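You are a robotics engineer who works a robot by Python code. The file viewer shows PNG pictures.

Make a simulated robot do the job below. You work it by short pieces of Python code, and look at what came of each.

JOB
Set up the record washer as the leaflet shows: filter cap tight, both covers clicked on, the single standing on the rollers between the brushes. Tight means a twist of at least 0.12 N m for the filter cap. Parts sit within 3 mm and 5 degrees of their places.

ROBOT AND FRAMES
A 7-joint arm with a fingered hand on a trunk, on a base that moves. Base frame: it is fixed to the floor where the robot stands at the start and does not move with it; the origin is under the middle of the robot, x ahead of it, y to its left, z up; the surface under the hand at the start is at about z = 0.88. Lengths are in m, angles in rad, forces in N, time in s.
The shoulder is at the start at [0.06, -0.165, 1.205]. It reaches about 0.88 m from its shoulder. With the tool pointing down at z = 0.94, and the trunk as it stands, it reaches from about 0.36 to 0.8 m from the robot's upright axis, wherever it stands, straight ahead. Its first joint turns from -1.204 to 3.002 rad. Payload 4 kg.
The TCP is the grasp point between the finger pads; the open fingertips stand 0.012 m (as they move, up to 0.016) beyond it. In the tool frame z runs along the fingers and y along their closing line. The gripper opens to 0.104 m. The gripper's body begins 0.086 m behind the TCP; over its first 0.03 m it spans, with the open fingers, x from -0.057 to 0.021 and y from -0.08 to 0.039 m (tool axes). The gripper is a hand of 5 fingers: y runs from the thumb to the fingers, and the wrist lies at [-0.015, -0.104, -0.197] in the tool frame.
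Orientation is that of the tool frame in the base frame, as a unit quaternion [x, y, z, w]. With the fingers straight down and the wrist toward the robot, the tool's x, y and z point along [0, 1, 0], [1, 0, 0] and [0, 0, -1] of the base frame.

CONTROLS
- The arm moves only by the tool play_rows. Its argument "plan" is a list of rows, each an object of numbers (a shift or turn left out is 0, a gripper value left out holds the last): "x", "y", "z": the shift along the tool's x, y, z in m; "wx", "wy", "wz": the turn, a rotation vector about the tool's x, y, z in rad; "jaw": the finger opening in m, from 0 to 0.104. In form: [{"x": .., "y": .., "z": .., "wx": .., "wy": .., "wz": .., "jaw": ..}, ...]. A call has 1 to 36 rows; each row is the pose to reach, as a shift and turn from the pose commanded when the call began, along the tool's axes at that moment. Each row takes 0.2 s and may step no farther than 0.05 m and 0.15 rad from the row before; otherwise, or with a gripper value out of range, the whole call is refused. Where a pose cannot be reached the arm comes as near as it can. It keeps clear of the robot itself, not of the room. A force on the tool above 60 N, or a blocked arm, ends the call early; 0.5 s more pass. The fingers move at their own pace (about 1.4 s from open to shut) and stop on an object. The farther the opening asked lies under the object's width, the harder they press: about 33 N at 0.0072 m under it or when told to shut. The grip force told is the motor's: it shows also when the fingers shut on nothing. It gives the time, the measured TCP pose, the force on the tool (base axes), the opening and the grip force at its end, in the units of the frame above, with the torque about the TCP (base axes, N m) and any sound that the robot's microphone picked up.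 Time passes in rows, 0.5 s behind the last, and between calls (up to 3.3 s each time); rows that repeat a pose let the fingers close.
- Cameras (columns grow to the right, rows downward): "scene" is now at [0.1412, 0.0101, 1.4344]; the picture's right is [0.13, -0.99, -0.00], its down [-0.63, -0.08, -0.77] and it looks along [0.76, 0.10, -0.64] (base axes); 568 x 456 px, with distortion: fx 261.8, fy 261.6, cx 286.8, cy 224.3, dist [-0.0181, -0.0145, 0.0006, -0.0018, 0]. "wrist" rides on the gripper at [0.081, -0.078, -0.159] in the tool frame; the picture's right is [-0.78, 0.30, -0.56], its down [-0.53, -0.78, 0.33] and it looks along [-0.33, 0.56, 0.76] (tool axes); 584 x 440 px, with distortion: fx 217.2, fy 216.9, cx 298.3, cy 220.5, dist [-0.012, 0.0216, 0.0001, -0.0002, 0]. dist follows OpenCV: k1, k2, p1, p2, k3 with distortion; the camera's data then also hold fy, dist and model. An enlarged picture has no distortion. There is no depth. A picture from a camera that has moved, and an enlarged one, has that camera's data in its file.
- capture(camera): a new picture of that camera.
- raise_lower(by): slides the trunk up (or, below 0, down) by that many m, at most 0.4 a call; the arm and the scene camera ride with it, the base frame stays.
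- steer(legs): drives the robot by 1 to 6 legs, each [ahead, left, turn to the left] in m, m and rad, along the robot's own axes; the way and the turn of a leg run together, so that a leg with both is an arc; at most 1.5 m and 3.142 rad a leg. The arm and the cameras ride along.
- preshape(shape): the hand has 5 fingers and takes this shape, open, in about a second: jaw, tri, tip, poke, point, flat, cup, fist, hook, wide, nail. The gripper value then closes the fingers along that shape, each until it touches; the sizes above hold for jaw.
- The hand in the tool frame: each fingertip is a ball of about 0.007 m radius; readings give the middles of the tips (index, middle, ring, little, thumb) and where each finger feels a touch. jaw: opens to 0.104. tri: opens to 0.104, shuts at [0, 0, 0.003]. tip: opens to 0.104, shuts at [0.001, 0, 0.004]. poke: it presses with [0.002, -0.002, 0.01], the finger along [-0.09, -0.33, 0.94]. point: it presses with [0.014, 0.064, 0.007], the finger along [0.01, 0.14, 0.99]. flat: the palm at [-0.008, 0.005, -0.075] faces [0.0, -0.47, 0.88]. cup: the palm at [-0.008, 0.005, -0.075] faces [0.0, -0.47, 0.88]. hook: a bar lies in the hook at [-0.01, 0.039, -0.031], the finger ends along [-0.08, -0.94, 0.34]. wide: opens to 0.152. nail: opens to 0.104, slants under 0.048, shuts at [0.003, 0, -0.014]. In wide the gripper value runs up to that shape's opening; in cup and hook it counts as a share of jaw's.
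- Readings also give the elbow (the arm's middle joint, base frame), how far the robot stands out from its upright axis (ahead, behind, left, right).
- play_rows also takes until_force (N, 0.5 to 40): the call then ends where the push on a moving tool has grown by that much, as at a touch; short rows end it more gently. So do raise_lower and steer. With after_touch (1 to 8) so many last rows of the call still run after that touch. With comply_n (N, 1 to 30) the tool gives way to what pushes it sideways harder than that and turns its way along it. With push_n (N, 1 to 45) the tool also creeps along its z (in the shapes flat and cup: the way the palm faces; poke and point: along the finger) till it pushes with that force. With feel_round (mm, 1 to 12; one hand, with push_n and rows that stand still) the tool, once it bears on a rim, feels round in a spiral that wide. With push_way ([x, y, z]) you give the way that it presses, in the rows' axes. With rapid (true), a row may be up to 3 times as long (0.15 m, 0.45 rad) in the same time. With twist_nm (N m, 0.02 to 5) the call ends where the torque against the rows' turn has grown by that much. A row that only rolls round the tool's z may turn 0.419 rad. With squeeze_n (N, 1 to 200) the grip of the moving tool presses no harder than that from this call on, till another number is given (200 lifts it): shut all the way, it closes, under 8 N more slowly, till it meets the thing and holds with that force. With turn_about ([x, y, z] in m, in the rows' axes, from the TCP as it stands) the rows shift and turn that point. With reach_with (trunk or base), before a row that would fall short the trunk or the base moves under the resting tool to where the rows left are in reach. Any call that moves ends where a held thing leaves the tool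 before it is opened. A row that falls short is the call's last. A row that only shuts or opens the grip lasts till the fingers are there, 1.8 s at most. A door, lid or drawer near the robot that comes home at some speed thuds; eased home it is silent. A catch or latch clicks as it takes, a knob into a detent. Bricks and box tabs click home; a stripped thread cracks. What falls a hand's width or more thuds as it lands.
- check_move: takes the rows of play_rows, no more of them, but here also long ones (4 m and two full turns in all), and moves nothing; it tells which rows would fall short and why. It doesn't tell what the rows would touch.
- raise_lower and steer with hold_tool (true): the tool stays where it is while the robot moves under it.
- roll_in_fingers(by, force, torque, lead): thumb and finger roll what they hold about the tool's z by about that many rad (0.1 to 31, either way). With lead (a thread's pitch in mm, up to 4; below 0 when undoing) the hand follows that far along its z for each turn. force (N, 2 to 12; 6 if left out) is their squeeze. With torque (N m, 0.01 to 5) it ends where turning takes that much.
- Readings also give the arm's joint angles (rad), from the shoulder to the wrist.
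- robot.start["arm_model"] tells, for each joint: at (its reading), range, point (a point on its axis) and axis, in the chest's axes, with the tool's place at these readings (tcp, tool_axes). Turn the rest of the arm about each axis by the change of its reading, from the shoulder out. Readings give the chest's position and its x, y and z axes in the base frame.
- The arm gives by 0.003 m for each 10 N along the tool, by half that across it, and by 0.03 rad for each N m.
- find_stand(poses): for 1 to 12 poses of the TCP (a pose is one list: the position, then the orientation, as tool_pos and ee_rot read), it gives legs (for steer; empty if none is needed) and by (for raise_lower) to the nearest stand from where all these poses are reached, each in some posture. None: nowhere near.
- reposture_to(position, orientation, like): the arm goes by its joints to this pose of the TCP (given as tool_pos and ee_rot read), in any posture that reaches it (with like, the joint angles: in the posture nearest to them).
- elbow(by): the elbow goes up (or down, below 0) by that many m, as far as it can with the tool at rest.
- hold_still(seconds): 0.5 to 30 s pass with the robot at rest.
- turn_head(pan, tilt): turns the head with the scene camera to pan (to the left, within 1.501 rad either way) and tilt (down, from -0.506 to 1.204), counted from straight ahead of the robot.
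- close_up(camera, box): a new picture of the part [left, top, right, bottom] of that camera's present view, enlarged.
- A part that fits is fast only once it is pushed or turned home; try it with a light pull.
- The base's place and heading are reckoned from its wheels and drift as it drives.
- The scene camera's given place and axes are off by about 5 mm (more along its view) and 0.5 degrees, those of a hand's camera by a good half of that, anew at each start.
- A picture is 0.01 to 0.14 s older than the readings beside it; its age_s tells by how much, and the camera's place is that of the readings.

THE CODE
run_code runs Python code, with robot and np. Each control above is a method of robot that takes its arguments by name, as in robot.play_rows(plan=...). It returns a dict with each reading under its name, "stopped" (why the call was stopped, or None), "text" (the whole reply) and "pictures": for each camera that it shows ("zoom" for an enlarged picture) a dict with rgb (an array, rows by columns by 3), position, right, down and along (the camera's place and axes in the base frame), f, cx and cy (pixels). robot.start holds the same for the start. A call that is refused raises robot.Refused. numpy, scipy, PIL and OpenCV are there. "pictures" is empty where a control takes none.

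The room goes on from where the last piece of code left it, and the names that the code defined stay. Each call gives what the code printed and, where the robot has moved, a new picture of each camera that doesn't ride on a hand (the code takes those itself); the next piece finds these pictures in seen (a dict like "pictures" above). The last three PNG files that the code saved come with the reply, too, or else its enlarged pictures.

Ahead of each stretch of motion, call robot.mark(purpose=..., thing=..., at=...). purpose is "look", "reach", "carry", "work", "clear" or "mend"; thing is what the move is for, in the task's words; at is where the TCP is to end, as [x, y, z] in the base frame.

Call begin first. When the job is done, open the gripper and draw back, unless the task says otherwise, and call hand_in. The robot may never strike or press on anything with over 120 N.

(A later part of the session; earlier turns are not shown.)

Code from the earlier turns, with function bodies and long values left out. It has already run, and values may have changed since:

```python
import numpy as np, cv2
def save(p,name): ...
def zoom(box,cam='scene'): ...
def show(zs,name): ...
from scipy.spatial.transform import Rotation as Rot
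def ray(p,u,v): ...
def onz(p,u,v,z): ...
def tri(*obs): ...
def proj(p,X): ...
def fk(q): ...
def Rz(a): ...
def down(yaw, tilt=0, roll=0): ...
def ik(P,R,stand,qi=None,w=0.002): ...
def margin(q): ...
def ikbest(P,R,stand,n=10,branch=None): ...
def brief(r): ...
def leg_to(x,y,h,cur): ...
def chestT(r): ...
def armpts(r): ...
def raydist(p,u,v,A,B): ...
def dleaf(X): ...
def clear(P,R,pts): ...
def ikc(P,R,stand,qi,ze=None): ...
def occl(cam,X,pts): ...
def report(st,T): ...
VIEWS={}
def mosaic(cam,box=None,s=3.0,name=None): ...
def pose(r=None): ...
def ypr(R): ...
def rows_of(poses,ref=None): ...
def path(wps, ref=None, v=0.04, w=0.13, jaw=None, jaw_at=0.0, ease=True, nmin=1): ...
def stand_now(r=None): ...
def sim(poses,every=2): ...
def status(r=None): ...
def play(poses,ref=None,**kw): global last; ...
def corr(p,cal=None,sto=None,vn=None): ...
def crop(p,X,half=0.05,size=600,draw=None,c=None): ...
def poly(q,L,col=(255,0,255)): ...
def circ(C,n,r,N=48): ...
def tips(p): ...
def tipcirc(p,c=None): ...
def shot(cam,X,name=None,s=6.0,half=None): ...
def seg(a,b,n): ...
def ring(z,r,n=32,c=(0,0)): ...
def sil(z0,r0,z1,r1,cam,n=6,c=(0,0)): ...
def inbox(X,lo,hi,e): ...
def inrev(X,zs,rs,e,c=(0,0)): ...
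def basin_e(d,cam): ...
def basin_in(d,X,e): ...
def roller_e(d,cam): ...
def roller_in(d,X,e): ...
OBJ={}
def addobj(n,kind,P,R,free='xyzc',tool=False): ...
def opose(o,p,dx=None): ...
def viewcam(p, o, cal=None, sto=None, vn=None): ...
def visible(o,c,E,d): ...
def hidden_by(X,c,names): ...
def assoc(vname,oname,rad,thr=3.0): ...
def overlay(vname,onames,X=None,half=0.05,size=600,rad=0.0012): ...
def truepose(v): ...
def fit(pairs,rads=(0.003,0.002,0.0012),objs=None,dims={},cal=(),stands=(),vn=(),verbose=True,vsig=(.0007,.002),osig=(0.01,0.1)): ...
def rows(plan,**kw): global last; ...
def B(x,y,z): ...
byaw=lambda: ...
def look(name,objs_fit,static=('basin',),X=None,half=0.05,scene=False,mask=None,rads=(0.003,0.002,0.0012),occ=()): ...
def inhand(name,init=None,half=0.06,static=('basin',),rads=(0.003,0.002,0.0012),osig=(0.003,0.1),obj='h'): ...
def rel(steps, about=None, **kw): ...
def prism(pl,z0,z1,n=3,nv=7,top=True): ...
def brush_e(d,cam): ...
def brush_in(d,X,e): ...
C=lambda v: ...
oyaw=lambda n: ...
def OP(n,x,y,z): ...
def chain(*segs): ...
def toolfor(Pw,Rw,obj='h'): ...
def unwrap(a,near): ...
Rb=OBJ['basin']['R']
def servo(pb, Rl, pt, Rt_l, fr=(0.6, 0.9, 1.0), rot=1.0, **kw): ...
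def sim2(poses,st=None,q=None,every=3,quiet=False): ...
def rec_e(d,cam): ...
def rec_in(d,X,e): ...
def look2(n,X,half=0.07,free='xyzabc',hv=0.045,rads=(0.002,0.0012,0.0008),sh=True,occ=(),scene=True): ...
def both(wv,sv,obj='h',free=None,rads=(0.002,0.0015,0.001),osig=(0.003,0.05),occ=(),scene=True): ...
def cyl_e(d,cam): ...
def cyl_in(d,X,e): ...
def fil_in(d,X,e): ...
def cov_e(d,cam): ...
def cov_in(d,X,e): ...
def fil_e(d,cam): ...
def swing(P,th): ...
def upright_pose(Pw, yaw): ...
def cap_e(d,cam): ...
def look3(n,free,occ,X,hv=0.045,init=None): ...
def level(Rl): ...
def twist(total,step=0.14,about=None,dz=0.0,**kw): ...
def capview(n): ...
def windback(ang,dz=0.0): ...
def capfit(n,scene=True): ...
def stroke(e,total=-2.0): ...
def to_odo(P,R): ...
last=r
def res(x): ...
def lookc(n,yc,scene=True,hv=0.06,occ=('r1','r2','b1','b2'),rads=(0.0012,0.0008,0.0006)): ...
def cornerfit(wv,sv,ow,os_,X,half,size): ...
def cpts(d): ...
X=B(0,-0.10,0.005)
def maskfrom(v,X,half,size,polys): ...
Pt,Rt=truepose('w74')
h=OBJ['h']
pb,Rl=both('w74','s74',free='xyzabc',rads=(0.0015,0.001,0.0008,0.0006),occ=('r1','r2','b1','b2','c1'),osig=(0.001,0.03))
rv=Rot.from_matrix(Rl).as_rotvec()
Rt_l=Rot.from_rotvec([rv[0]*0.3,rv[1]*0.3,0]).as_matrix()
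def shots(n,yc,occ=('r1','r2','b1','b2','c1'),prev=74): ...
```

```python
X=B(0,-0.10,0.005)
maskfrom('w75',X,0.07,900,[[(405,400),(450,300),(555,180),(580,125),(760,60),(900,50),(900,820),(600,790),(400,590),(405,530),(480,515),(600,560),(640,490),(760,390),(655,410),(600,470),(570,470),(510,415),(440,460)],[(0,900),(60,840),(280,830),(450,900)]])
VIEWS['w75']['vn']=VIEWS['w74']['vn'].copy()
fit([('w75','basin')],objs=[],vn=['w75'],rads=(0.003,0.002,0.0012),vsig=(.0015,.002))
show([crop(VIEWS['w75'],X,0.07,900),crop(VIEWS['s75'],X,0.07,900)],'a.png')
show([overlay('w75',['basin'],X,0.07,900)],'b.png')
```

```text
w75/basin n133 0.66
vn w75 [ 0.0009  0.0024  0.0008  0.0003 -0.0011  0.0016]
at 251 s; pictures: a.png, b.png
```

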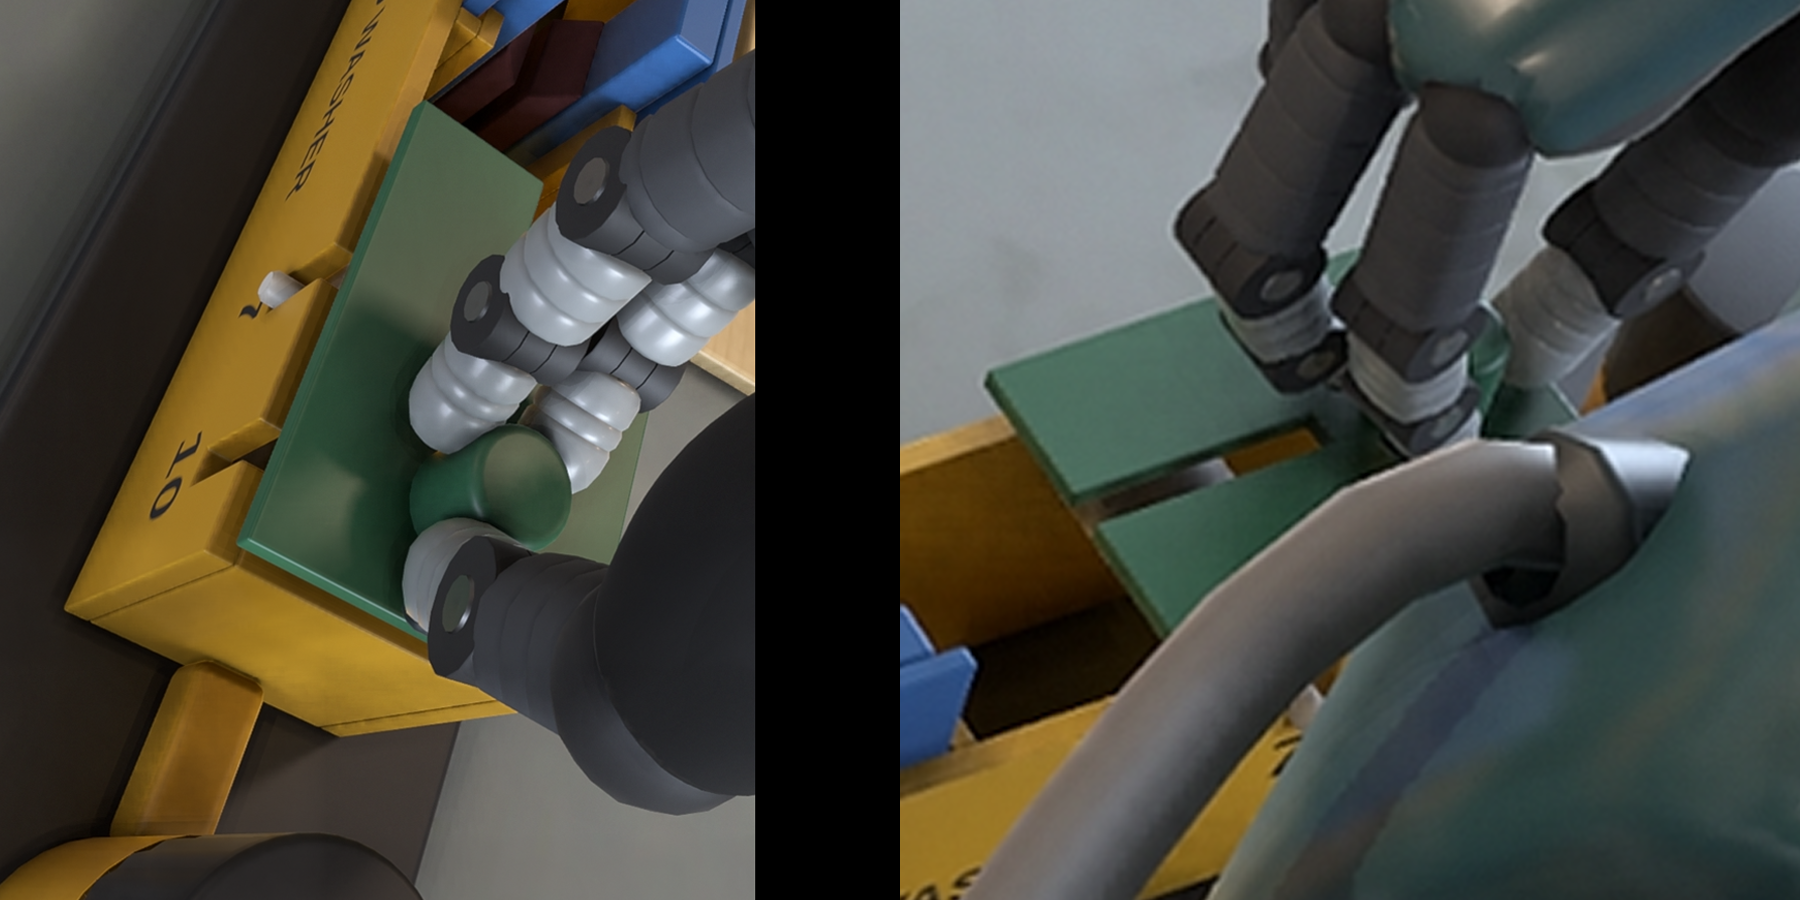

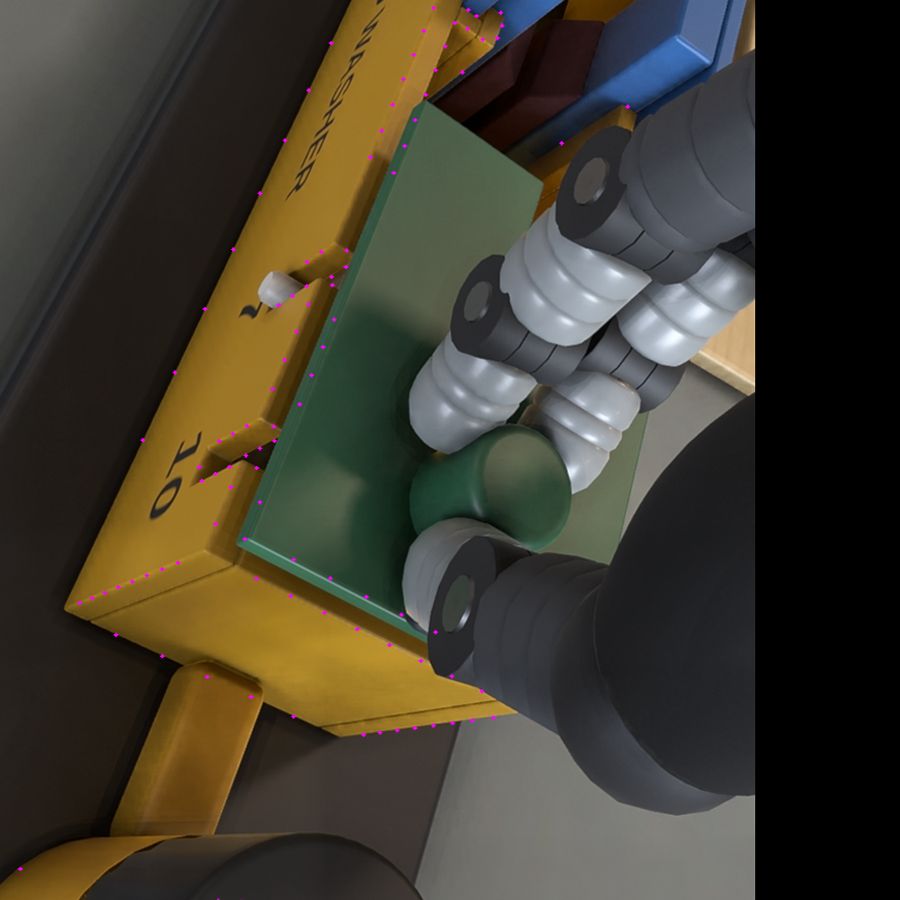

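```python
cornerfit('w75','s75',dict(fo=(248,540),fob=(237,544),fi=(427,101),fib=(417,105),sf=(543,183),k=(527,477)),dict(ni=(87,372),nib=(88,386),sn=(172,494),snb=(174,507),sf=(196,525)),X,0.07,900)
pb,Rl=both('w75','s75',free='xyzabc',rads=(0.001,0.0008,0.0006),occ=('r1','r2','b1','b2','c1'),osig=(0.0007,0.015))
show([overlay('w75',['basin','tmp'],X,0.07,900),overlay('s75',['basin','tmp'],X,0.07,900)],'a.png')
```

```text
[ 0.6 -0.8  0.5 -0.6 -0.9 -1.4 -1.3  0.6  0.1  0.3 -0.7  5.8  0.3  0.2 -1.9 -0.3  1.4 -0.2 -1.4 -0.3  0.5 -0.3]
basin frame [ 0.0003 -0.1307  0.0143] [ 0.9996 -0.0044 -0.0263] [0.0264 0.0226 0.9994] tool [-0.0014 -0.0216  0.0121]
w75/tmp n54 0.53; w75/basin n114 0.51; s75/tmp n48 0.25; s75/basin n92 0.18
tmp P [ 0.5985 -0.1709  0.9706] x [ 1.     0.008 -0.011] z [0.011 0.019 1.   ] sd [0.0003 0.0002 0.0004 0.0062 0.0076 0.0048]
vn w75 [ 0.0009  0.0023  0.0008  0.0017 -0.0021  0.0022]
vn s75 [-0.0001  0.0002  0.0001  0.0007 -0.0005 -0.0002]
IN BASIN [ 0.0001 -0.1306  0.0139] x [ 0.9999 -0.0079 -0.0111] z [0.0113 0.019  0.9998] | in tool [-0.0012 -0.0214  0.0124]
at 251 s; pictures: a.png
```

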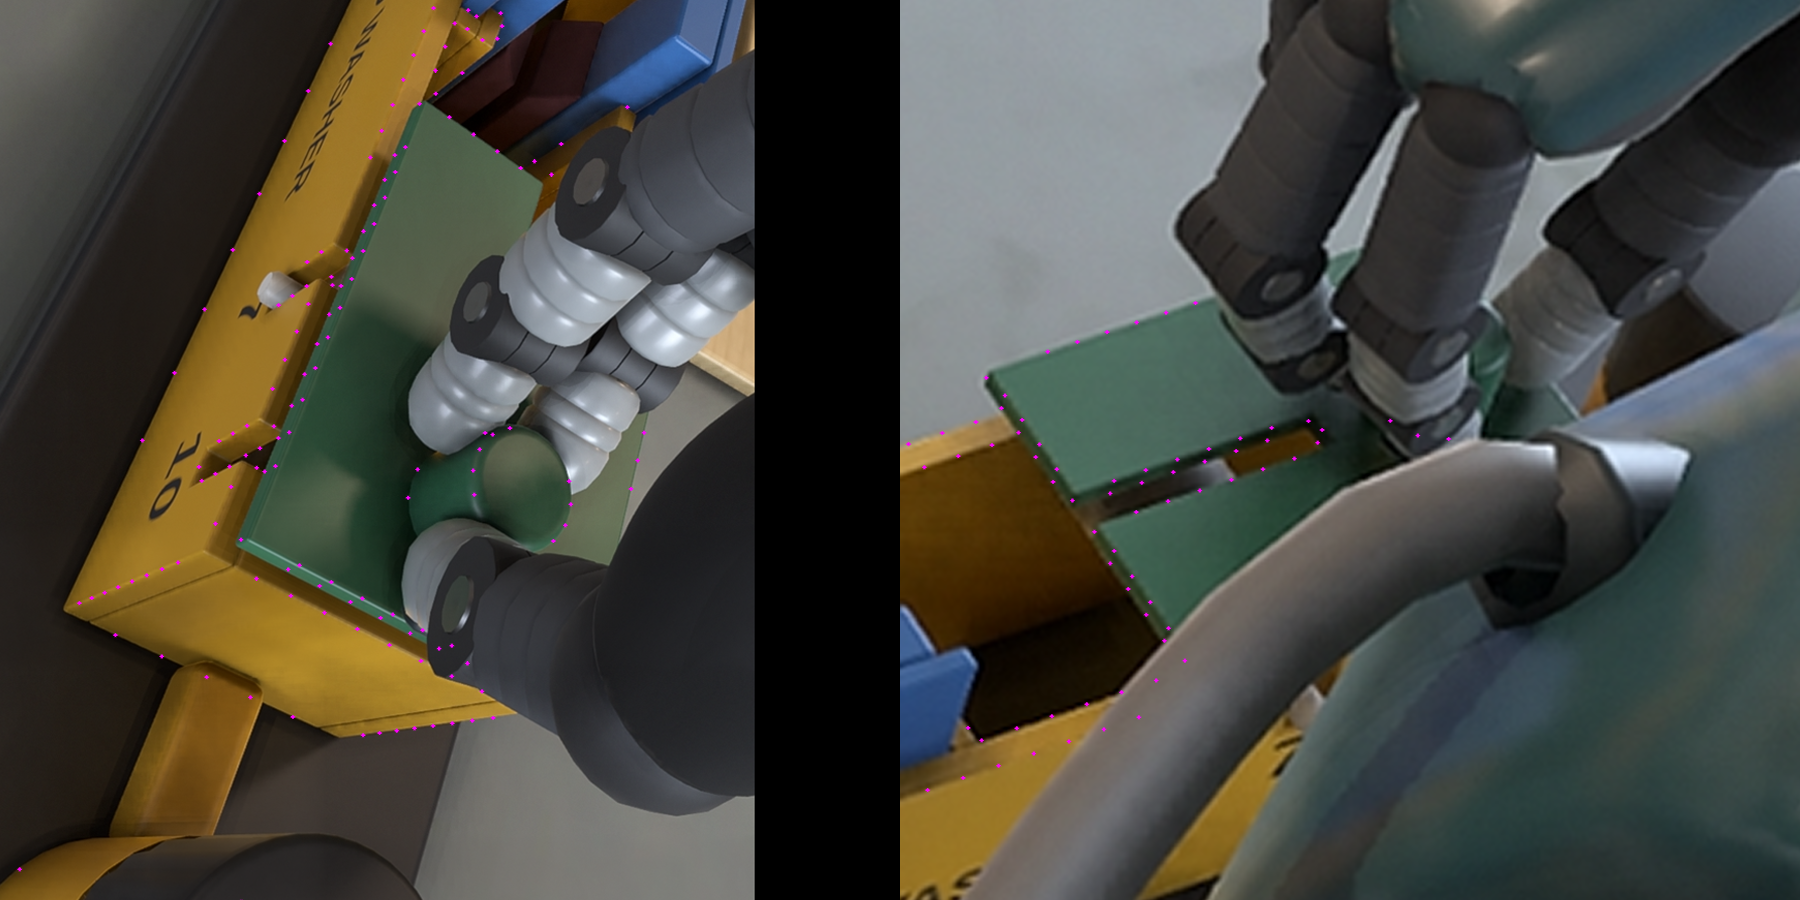

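```python
robot.mark(purpose='carry',thing='right cover',at=[float(v) for v in B(0,-0.1112,0.0155)])
dx=Rb@np.array([-0.0001,0.0009,0]);wv_=Rb@np.array([0.008,-0.005,0.004])
r=rel([(dx+[0,0,-z],wv_) for z in (0.002,0.004,0.006,0.008,0.010,0.012,0.014)],until_force=6)
shots(76,-0.10)
```

```text
stop: stopped in row 7: the force on the tool changed by as much as was asked; the commanded pose now lies on the row's line, as far along as the tool got | t 252.7 P [ 0.598  -0.1484  0.9729] ypr [ 1.565  0.03  -0.018] F [0.9, 0.3, 1.1] T [-0.06, -0.02, -0.01] gap 0.0104 grip 12.0
   q [0.452, 1.503, -1.878, 0.688, 0.274, 1.363, 0.534] elbow [0.4343, -0.0705, 1.3715] chest z 1.4123 clear [0.291 0.226]
    ['touch: [[0.006, 0.0047, 0.0034], [-0.0061, 0.0081, 0.0037], -, -, [-0.0003, -0.0077, 0.0033]]', "joints allow a turn about the tool's z of: [1.571, -4.014]", "stopped in row 7: the force on the tool changed by as much as was asked; the commanded pose now lies on the row's line, as far along as the tool got"]
w76/basin n118 0.52
vn w76 [ 0.0016  0.0011  0.0008 -0.0007 -0.0006  0.002 ]
s76/basin n90 0.23
vn s76 [-0.0001  0.0002  0.0001  0.0006 -0.0003  0.0001]
at 253 s; pictures: scene, a.png
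```

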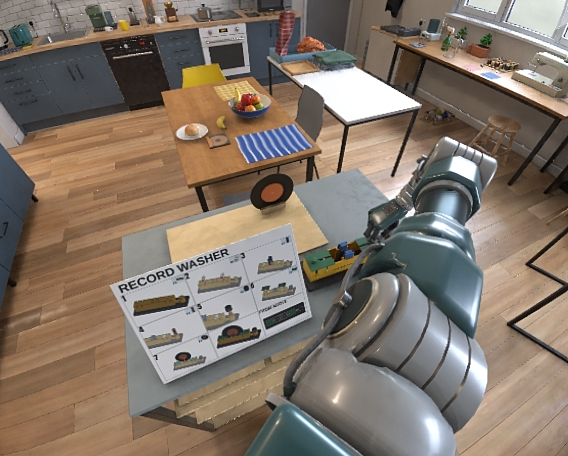

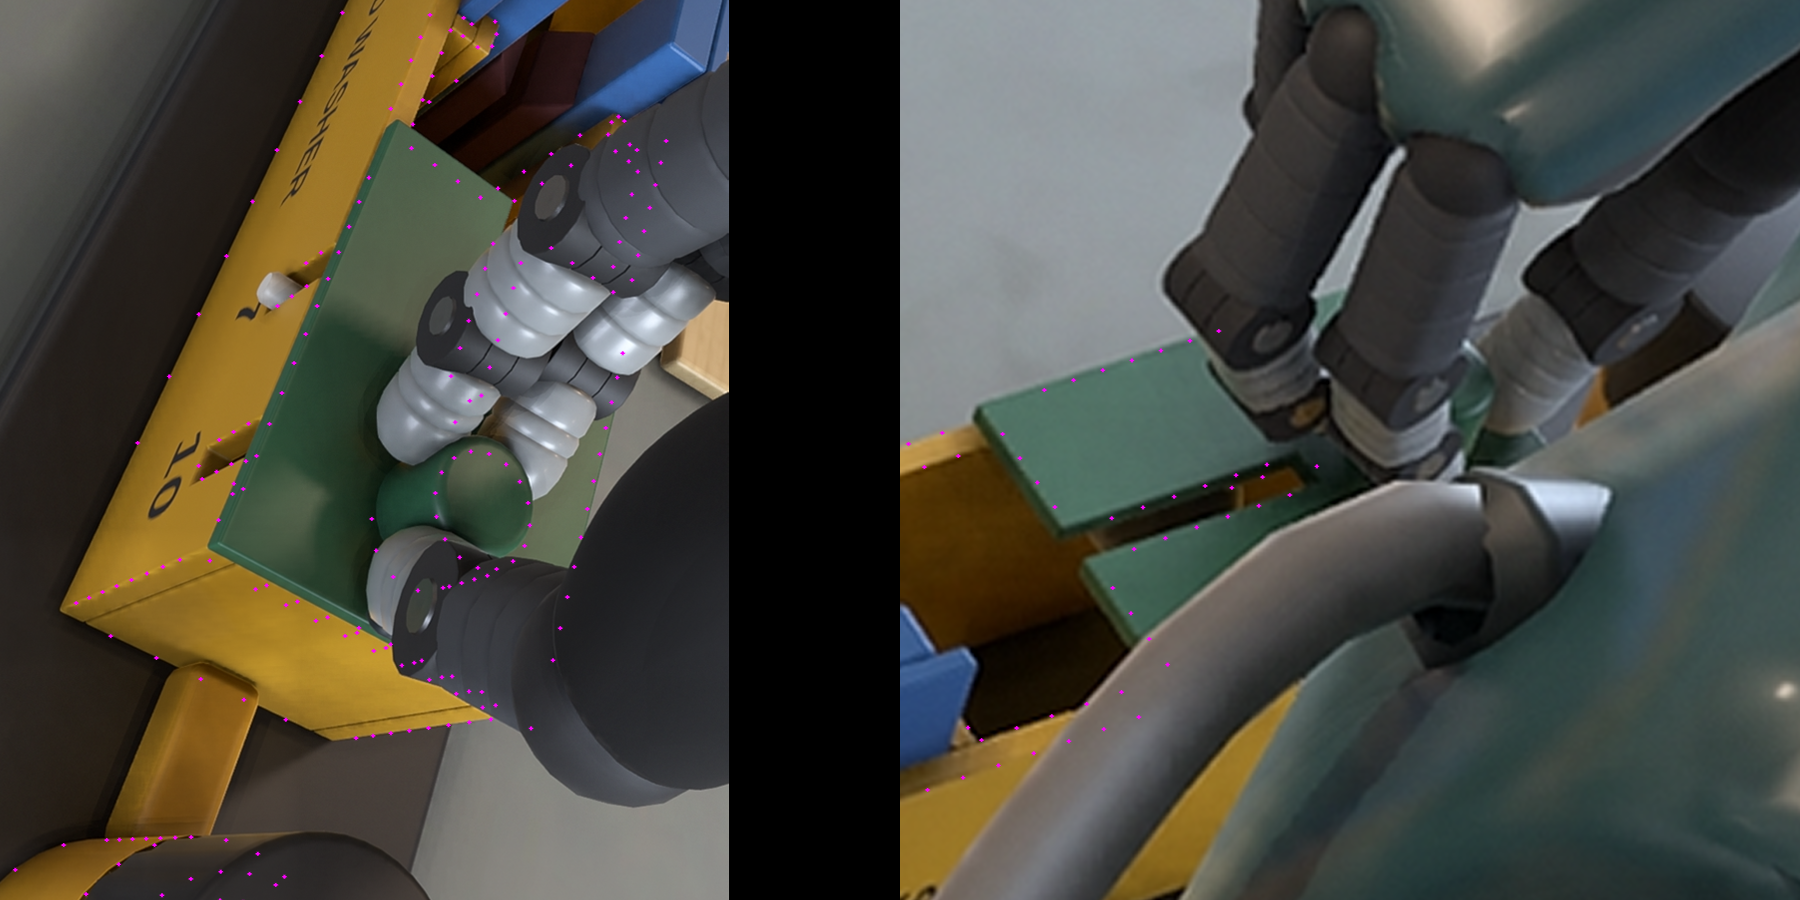

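```python
print(last['text'])
maskfrom('w76',X,0.07,900,[[(372,410),(415,310),(515,190),(560,140),(760,50),(900,50),(900,820),(580,790),(362,590),(370,540),(440,520),(560,565),(600,490),(730,390),(625,420),(560,470),(530,480),(480,425),(410,470)],[(0,900),(60,840),(280,830),(450,900)]])
cornerfit('w76','s76',dict(fo=(218,545),fob=(208,548),fi=(397,120),fib=(387,124),sf=(513,202)),dict(ni=(76,408),nib=(77,422),sn=(160,527),snb=(161,540),sf=(181,562)),X,0.07,900)
pb,Rl=both('w76','s76',free='xyzabc',rads=(0.001,0.0008,0.0006),occ=('r1','r2','b1','b2','c1'),osig=(0.0007,0.015))
show([overlay('w76',['basin','tmp'],X,0.07,900),overlay('s76',['basin','tmp'],X,0.07,900)],'a.png')
```

```text
t: 252.7
tool_pos: [0.598, -0.1484, 0.9729]
ee_rot: [0.003, 1.0, 0.015, 0.009]
wrist_force: [0.9, 0.3, 1.1]
wrist_torque: [-0.06, -0.02, -0.01]
finger_gap: 0.0104
finger_force: 12.0
shape: tri
fingertips: [[0.0084, 0.009, 0.0034], [-0.0079, 0.0126, 0.0036], [-0.0253, -0.0034, -0.0655], [-0.037, -0.0063, -0.0698], [0.0002, -0.0125, 0.0028]]
touch: [[0.006, 0.0047, 0.0034], [-0.0061, 0.0081, 0.0037], -, -, [-0.0003, -0.0077, 0.0033]]
joint angles: [0.452, 1.503, -1.878, 0.688, 0.274, 1.363, 0.534]
elbow: [0.4343, -0.0705, 1.3715]
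joints allow a turn about the tool's z of: [1.571, -4.014]
trunk travel left (down, up): [-0.908, 0.002]
robot x, y, heading: [0.0897, 0.2986, 0.606]
stands out: [0.24, 0.24, 0.24, 0.812]
chest position: [0.0936, 0.2952, 1.4123]
chest axes: [[0.8223, 0.5691, -0.0003], [-0.5691, 0.8223, 0.0048], [0.003, -0.0038, 1.0]]
head pan, tilt: [-0.948, 0.85]
stopped in row 7: the force on the tool changed by as much as was asked; the commanded pose now lies on the row's line, as far along as the tool got
[ 0.1 -0.3 -0.2  0.   0.3 -0.8  0.1  0.9 -1.1  0.2 -0.1 -0.1 -2.5 -0.6  1.4  0.7 -1.2  0.6  1.9 -1.5]
basin frame [-0.     -0.1303  0.0034] [ 0.9996 -0.0025 -0.0295] [ 0.0295 -0.0112  0.9995] tool [-0.001  -0.0196  0.0131]
w76/tmp n56 0.65; w76/basin n87 0.51; s76/tmp n46 0.42; s76/basin n90 0.21
tmp P [ 0.5982 -0.1703  0.9603] x [ 1.     0.009 -0.011] z [ 0.011 -0.01   1.   ] sd [0.0002 0.0002 0.0004 0.0063 0.0079 0.0047]
vn w76 [ 0.0017  0.0011  0.0006 -0.0009 -0.0011  0.0018]
vn s76 [-0.0001  0.0002  0.0001  0.0006 -0.0003  0.0001]
IN BASIN [-0.0002 -0.13    0.0036] x [ 0.9999 -0.0068 -0.0106] z [ 0.0105 -0.0105  0.9999] | in tool [-0.0008 -0.0193  0.0127]
at 253 s; pictures: a.png
```

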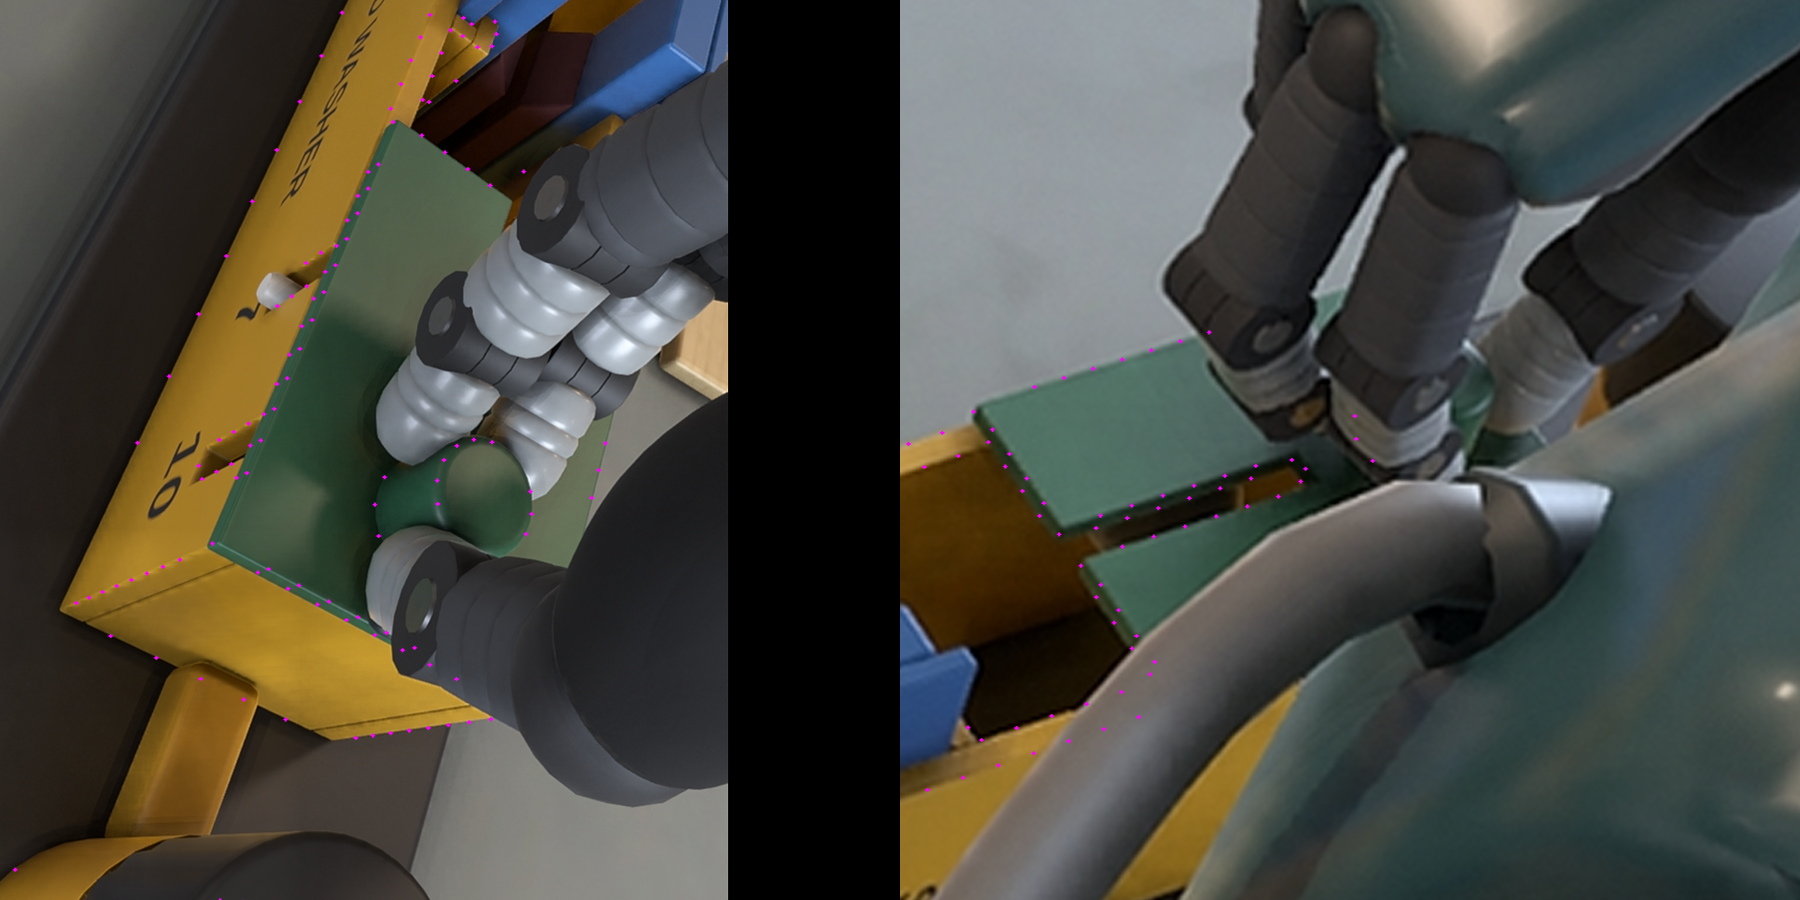

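```python
robot.mark(purpose='work',thing='right cover',at=[float(v) for v in B(0,-0.1112,0.015)])
r=rel([([0,0,-z],) for z in (0.0015,0.003,0.0045,0.0055)],until_force=13)
print(r['text'][-200:])
```

```text
stop: None | t 253.8 P [ 0.5978 -0.1486  0.9724] ypr [ 1.565  0.028 -0.022] F [0.2, 0.2, 11.7] T [-0.15, 0.04, -0.03] gap 0.0106 grip 12.0
   q [0.447, 1.492, -1.88, 0.672, 0.283, 1.368, 0.534] elbow [0.4388, -0.0684, 1.3705] chest z 1.4131 clear [0.288 0.226]
    ['touch: [[0.0061, 0.0059, 0.0032], [-0.0056, 0.0078, 0.0048], -, -, [0.0008, -0.0107, 0.0054]]', "joints allow a turn about the tool's z of: [1.745, -6.283]"]

stands out: [0.24, 0.24, 0.24, 0.811]
chest position: [0.0926, 0.2978, 1.4131]
chest axes: [[0.8224, 0.5689, 0.0002], [-0.5689, 0.8224, 0.0033], [0.0017, -0.0028, 1.0]]
head pan, tilt: [-0.948, 0.85]
at 254 s; pictures: scene
```

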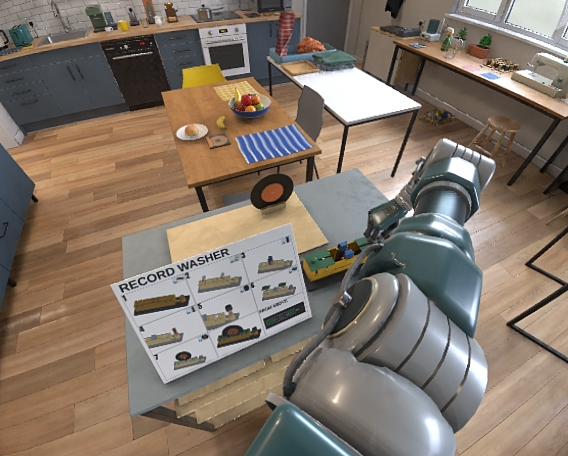

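```python
shots(77,-0.10)
VIEWS['w77']['mask']=VIEWS['w76']['mask']
pb,Rl=both('w77','s77',free='xyzabc',rads=(0.0015,0.001,0.0008,0.0006),occ=('r1','r2','b1','b2','c1'),osig=(0.0007,0.015))
show([overlay('w77',['basin','tmp'],X,0.07,900),overlay('s77',['basin','tmp'],X,0.07,900)],'a.png')
show([crop(VIEWS['w77'],B(-0.029,-0.118,0),0.022,900),crop(VIEWS['w77'],B(-0.029,-0.065,0),0.022,900)],'b.png')
show([crop(VIEWS['w69'],B(-0.029,0.118,0),0.022,900),crop(VIEWS['w69'],B(-0.029,0.065,0),0.022,900)],'c.png')
```

```text
w77/basin n118 0.46
vn w77 [ 0.0001  0.0015  0.0001 -0.0007 -0.0005  0.0007]
s77/basin n89 0.20
vn s77 [-0.      0.0002  0.0001  0.0007 -0.0005 -0.0001]
w77/tmp n54 0.42; w77/basin n85 0.52; s77/tmp n47 0.46; s77/basin n89 0.21
tmp P [ 0.5979 -0.1702  0.9604] x [1.    0.015 0.001] z [-0.001 -0.002  1.   ] sd [0.0002 0.0002 0.0004 0.0063 0.0082 0.0048]
vn w77 [ 0.0001  0.0015  0.0001 -0.0004 -0.0008  0.0004]
vn s77 [-0.0001  0.0002  0.0002  0.0004 -0.0003  0.0002]
IN BASIN [-0.0006 -0.1298  0.0038] x [ 1.     -0.0013  0.0007] z [-0.0007 -0.0021  1.    ] | in tool [-0.0022 -0.0192  0.0116]
at 254 s; pictures: a.png, b.png, c.png
```

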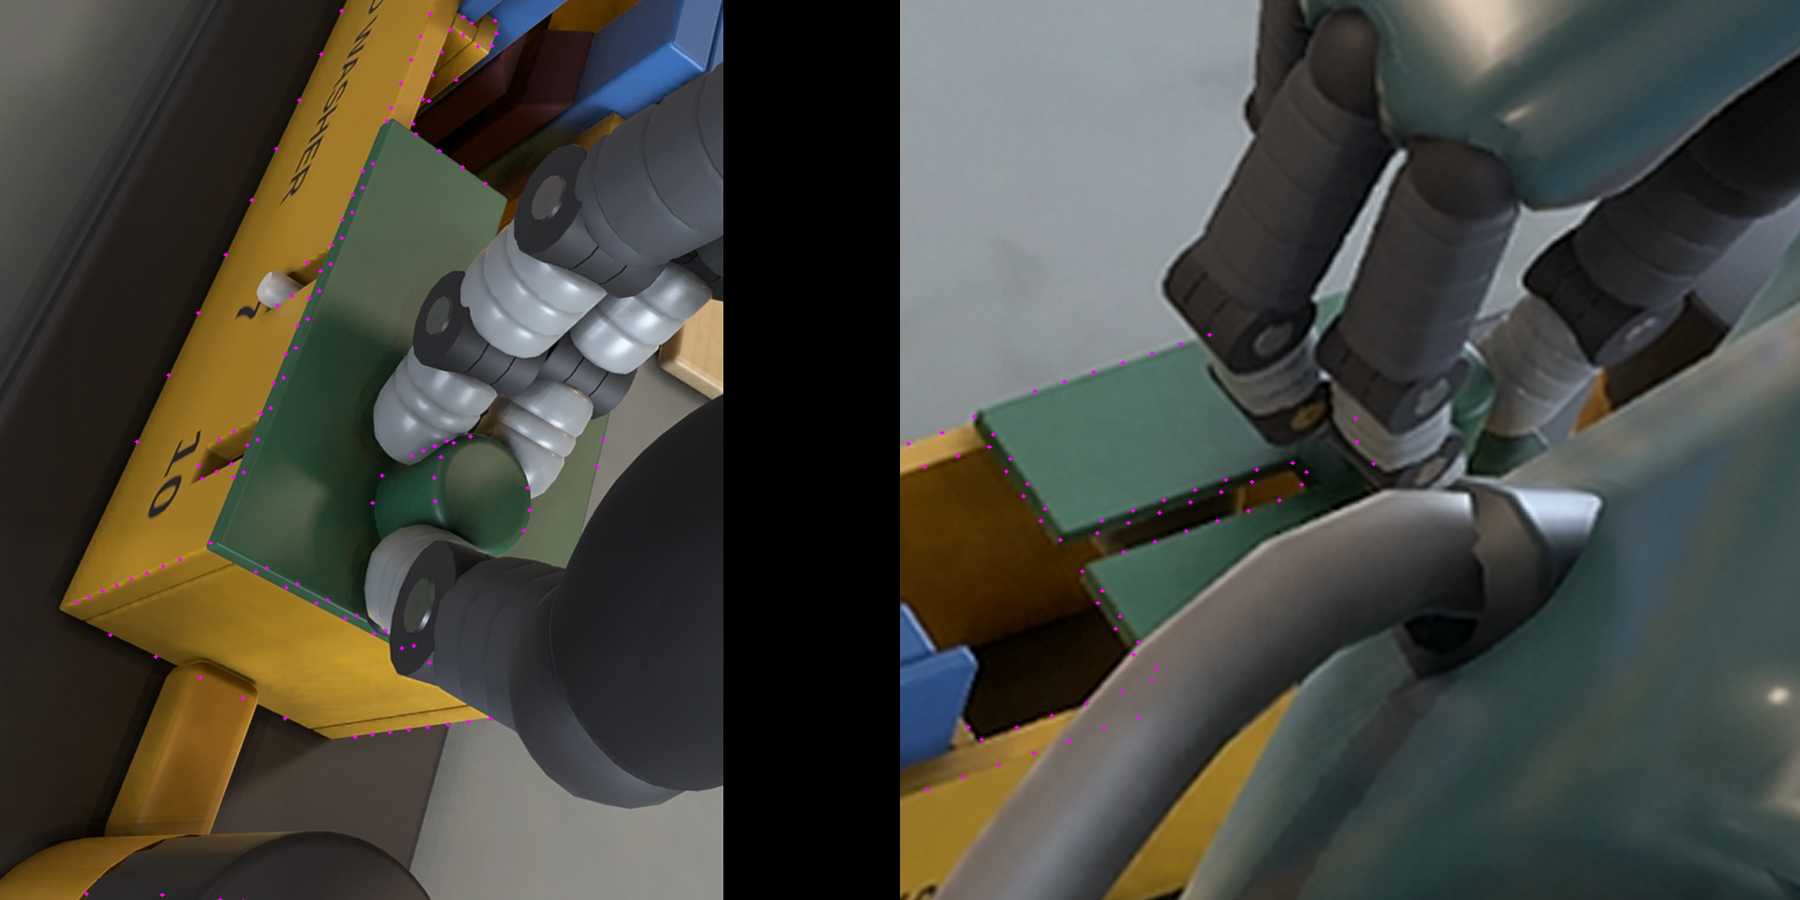

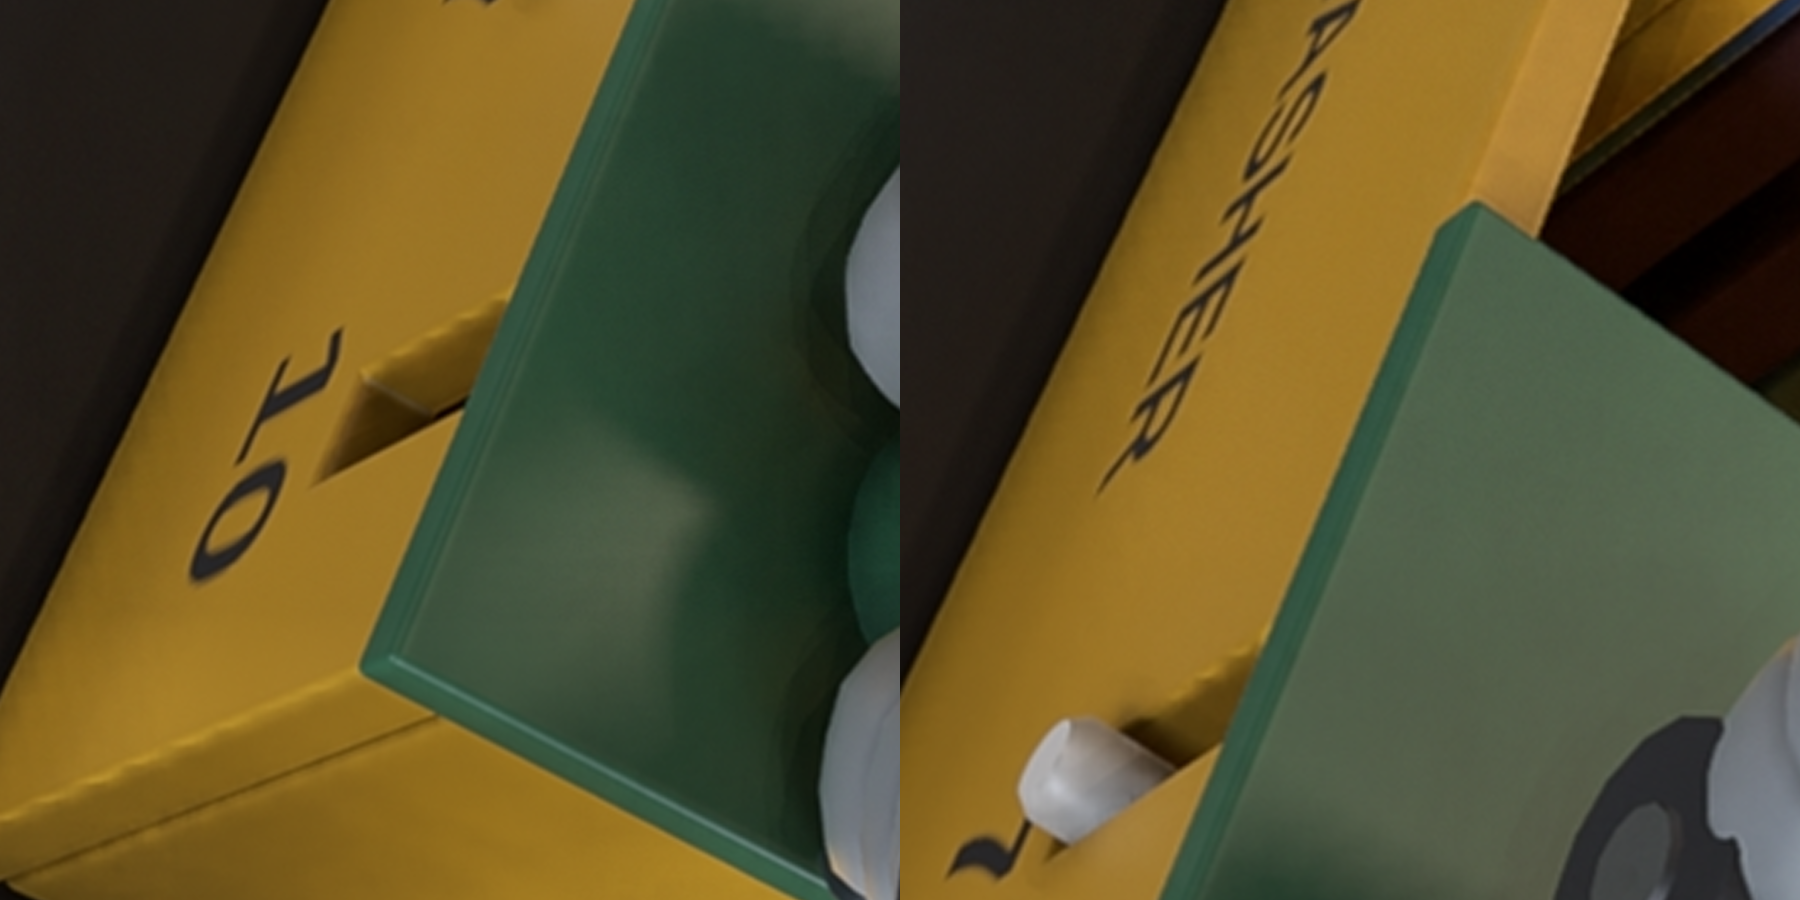

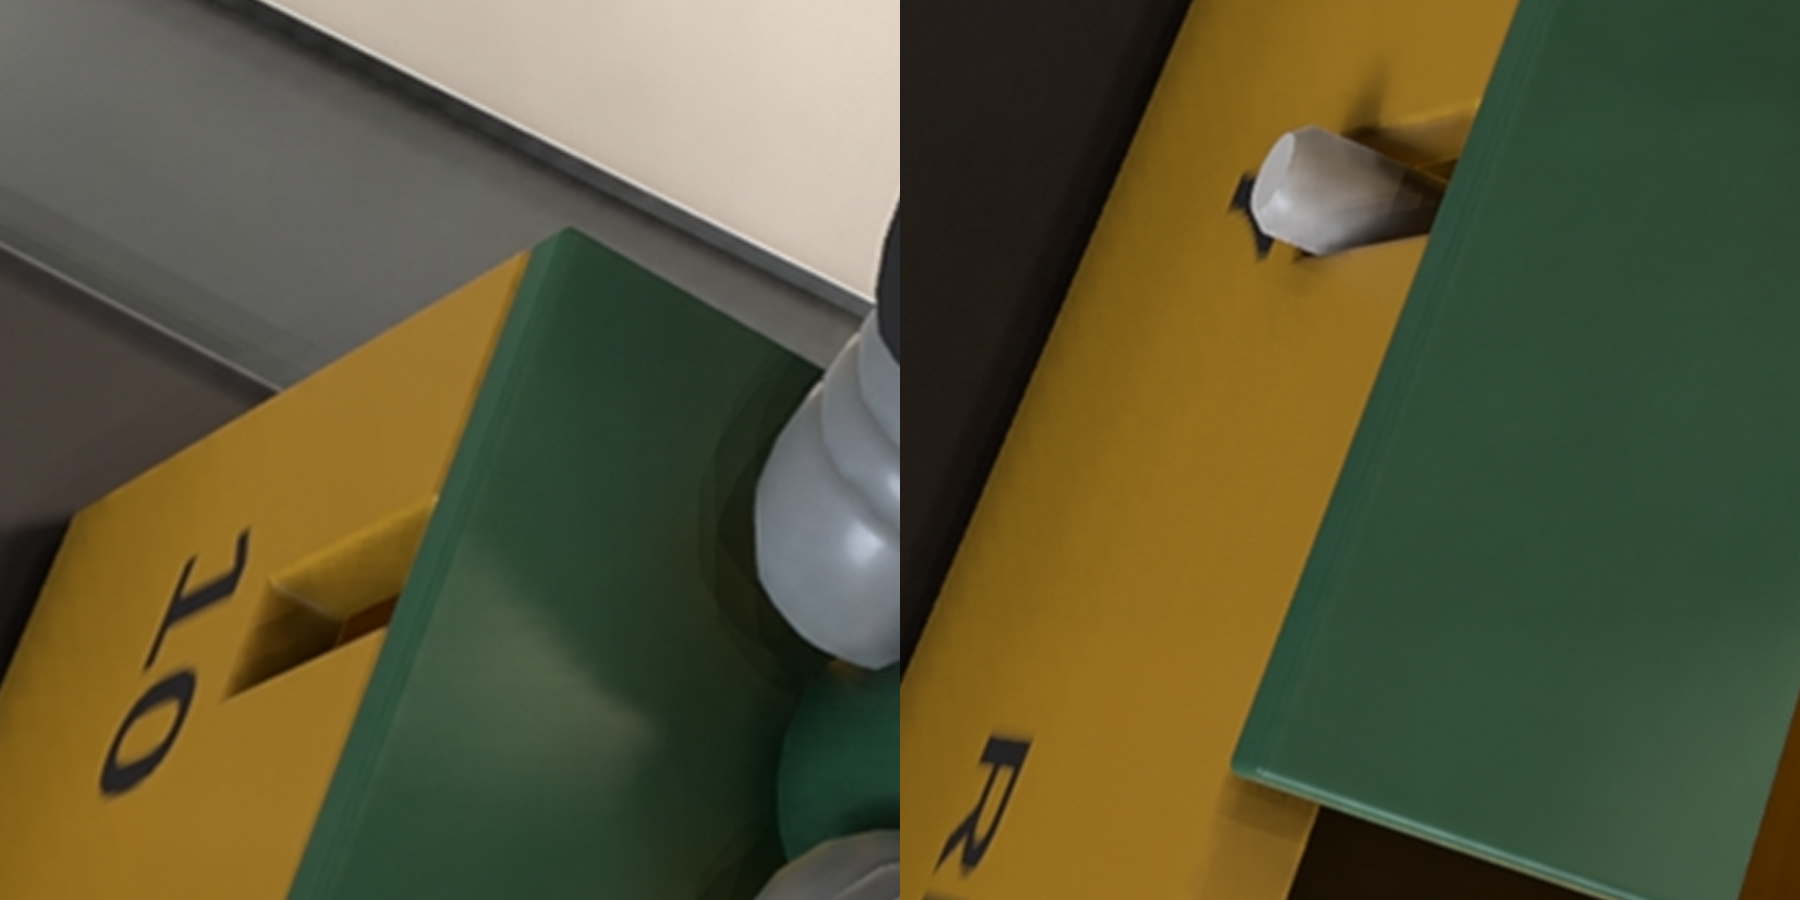

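```python
r=rel([([0,0,z],) for z in (0.003,0.0055,0.007,0.0078)])
shots(78,-0.10)
show([crop(VIEWS['w78'],B(-0.029,-0.118,0),0.022,900),crop(VIEWS['s78'],B(0,-0.07,0),0.04,900)],'b.png')
```

```text
stop: None | t 254.8 P [ 0.5977 -0.1492  0.9737] ypr [ 1.563  0.036 -0.022] F [-0.3, -0.1, -0.4] T [-0.02, 0.0, 0.01] gap 0.0105 grip 11.7
   q [0.447, 1.51, -1.873, 0.696, 0.279, 1.365, 0.527] elbow [0.4365, -0.0711, 1.3733] chest z 1.4122 clear [0.293 0.227]
    ['touch: [[0.0051, 0.0048, 0.003], [-0.0062, 0.0081, 0.003], -, -, [0.0001, -0.0082, 0.0027]]', "joints allow a turn about the tool's z of: [1.571, -4.014]"]
w78/basin n125 0.60
vn w78 [ 0.0009  0.0005  0.0004  0.0001 -0.0012  0.0014]
s78/basin n89 0.20
vn s78 [-0.0001  0.0002  0.0001  0.0005 -0.0002  0.0004]
at 255 s; pictures: scene, a.png, b.png
```

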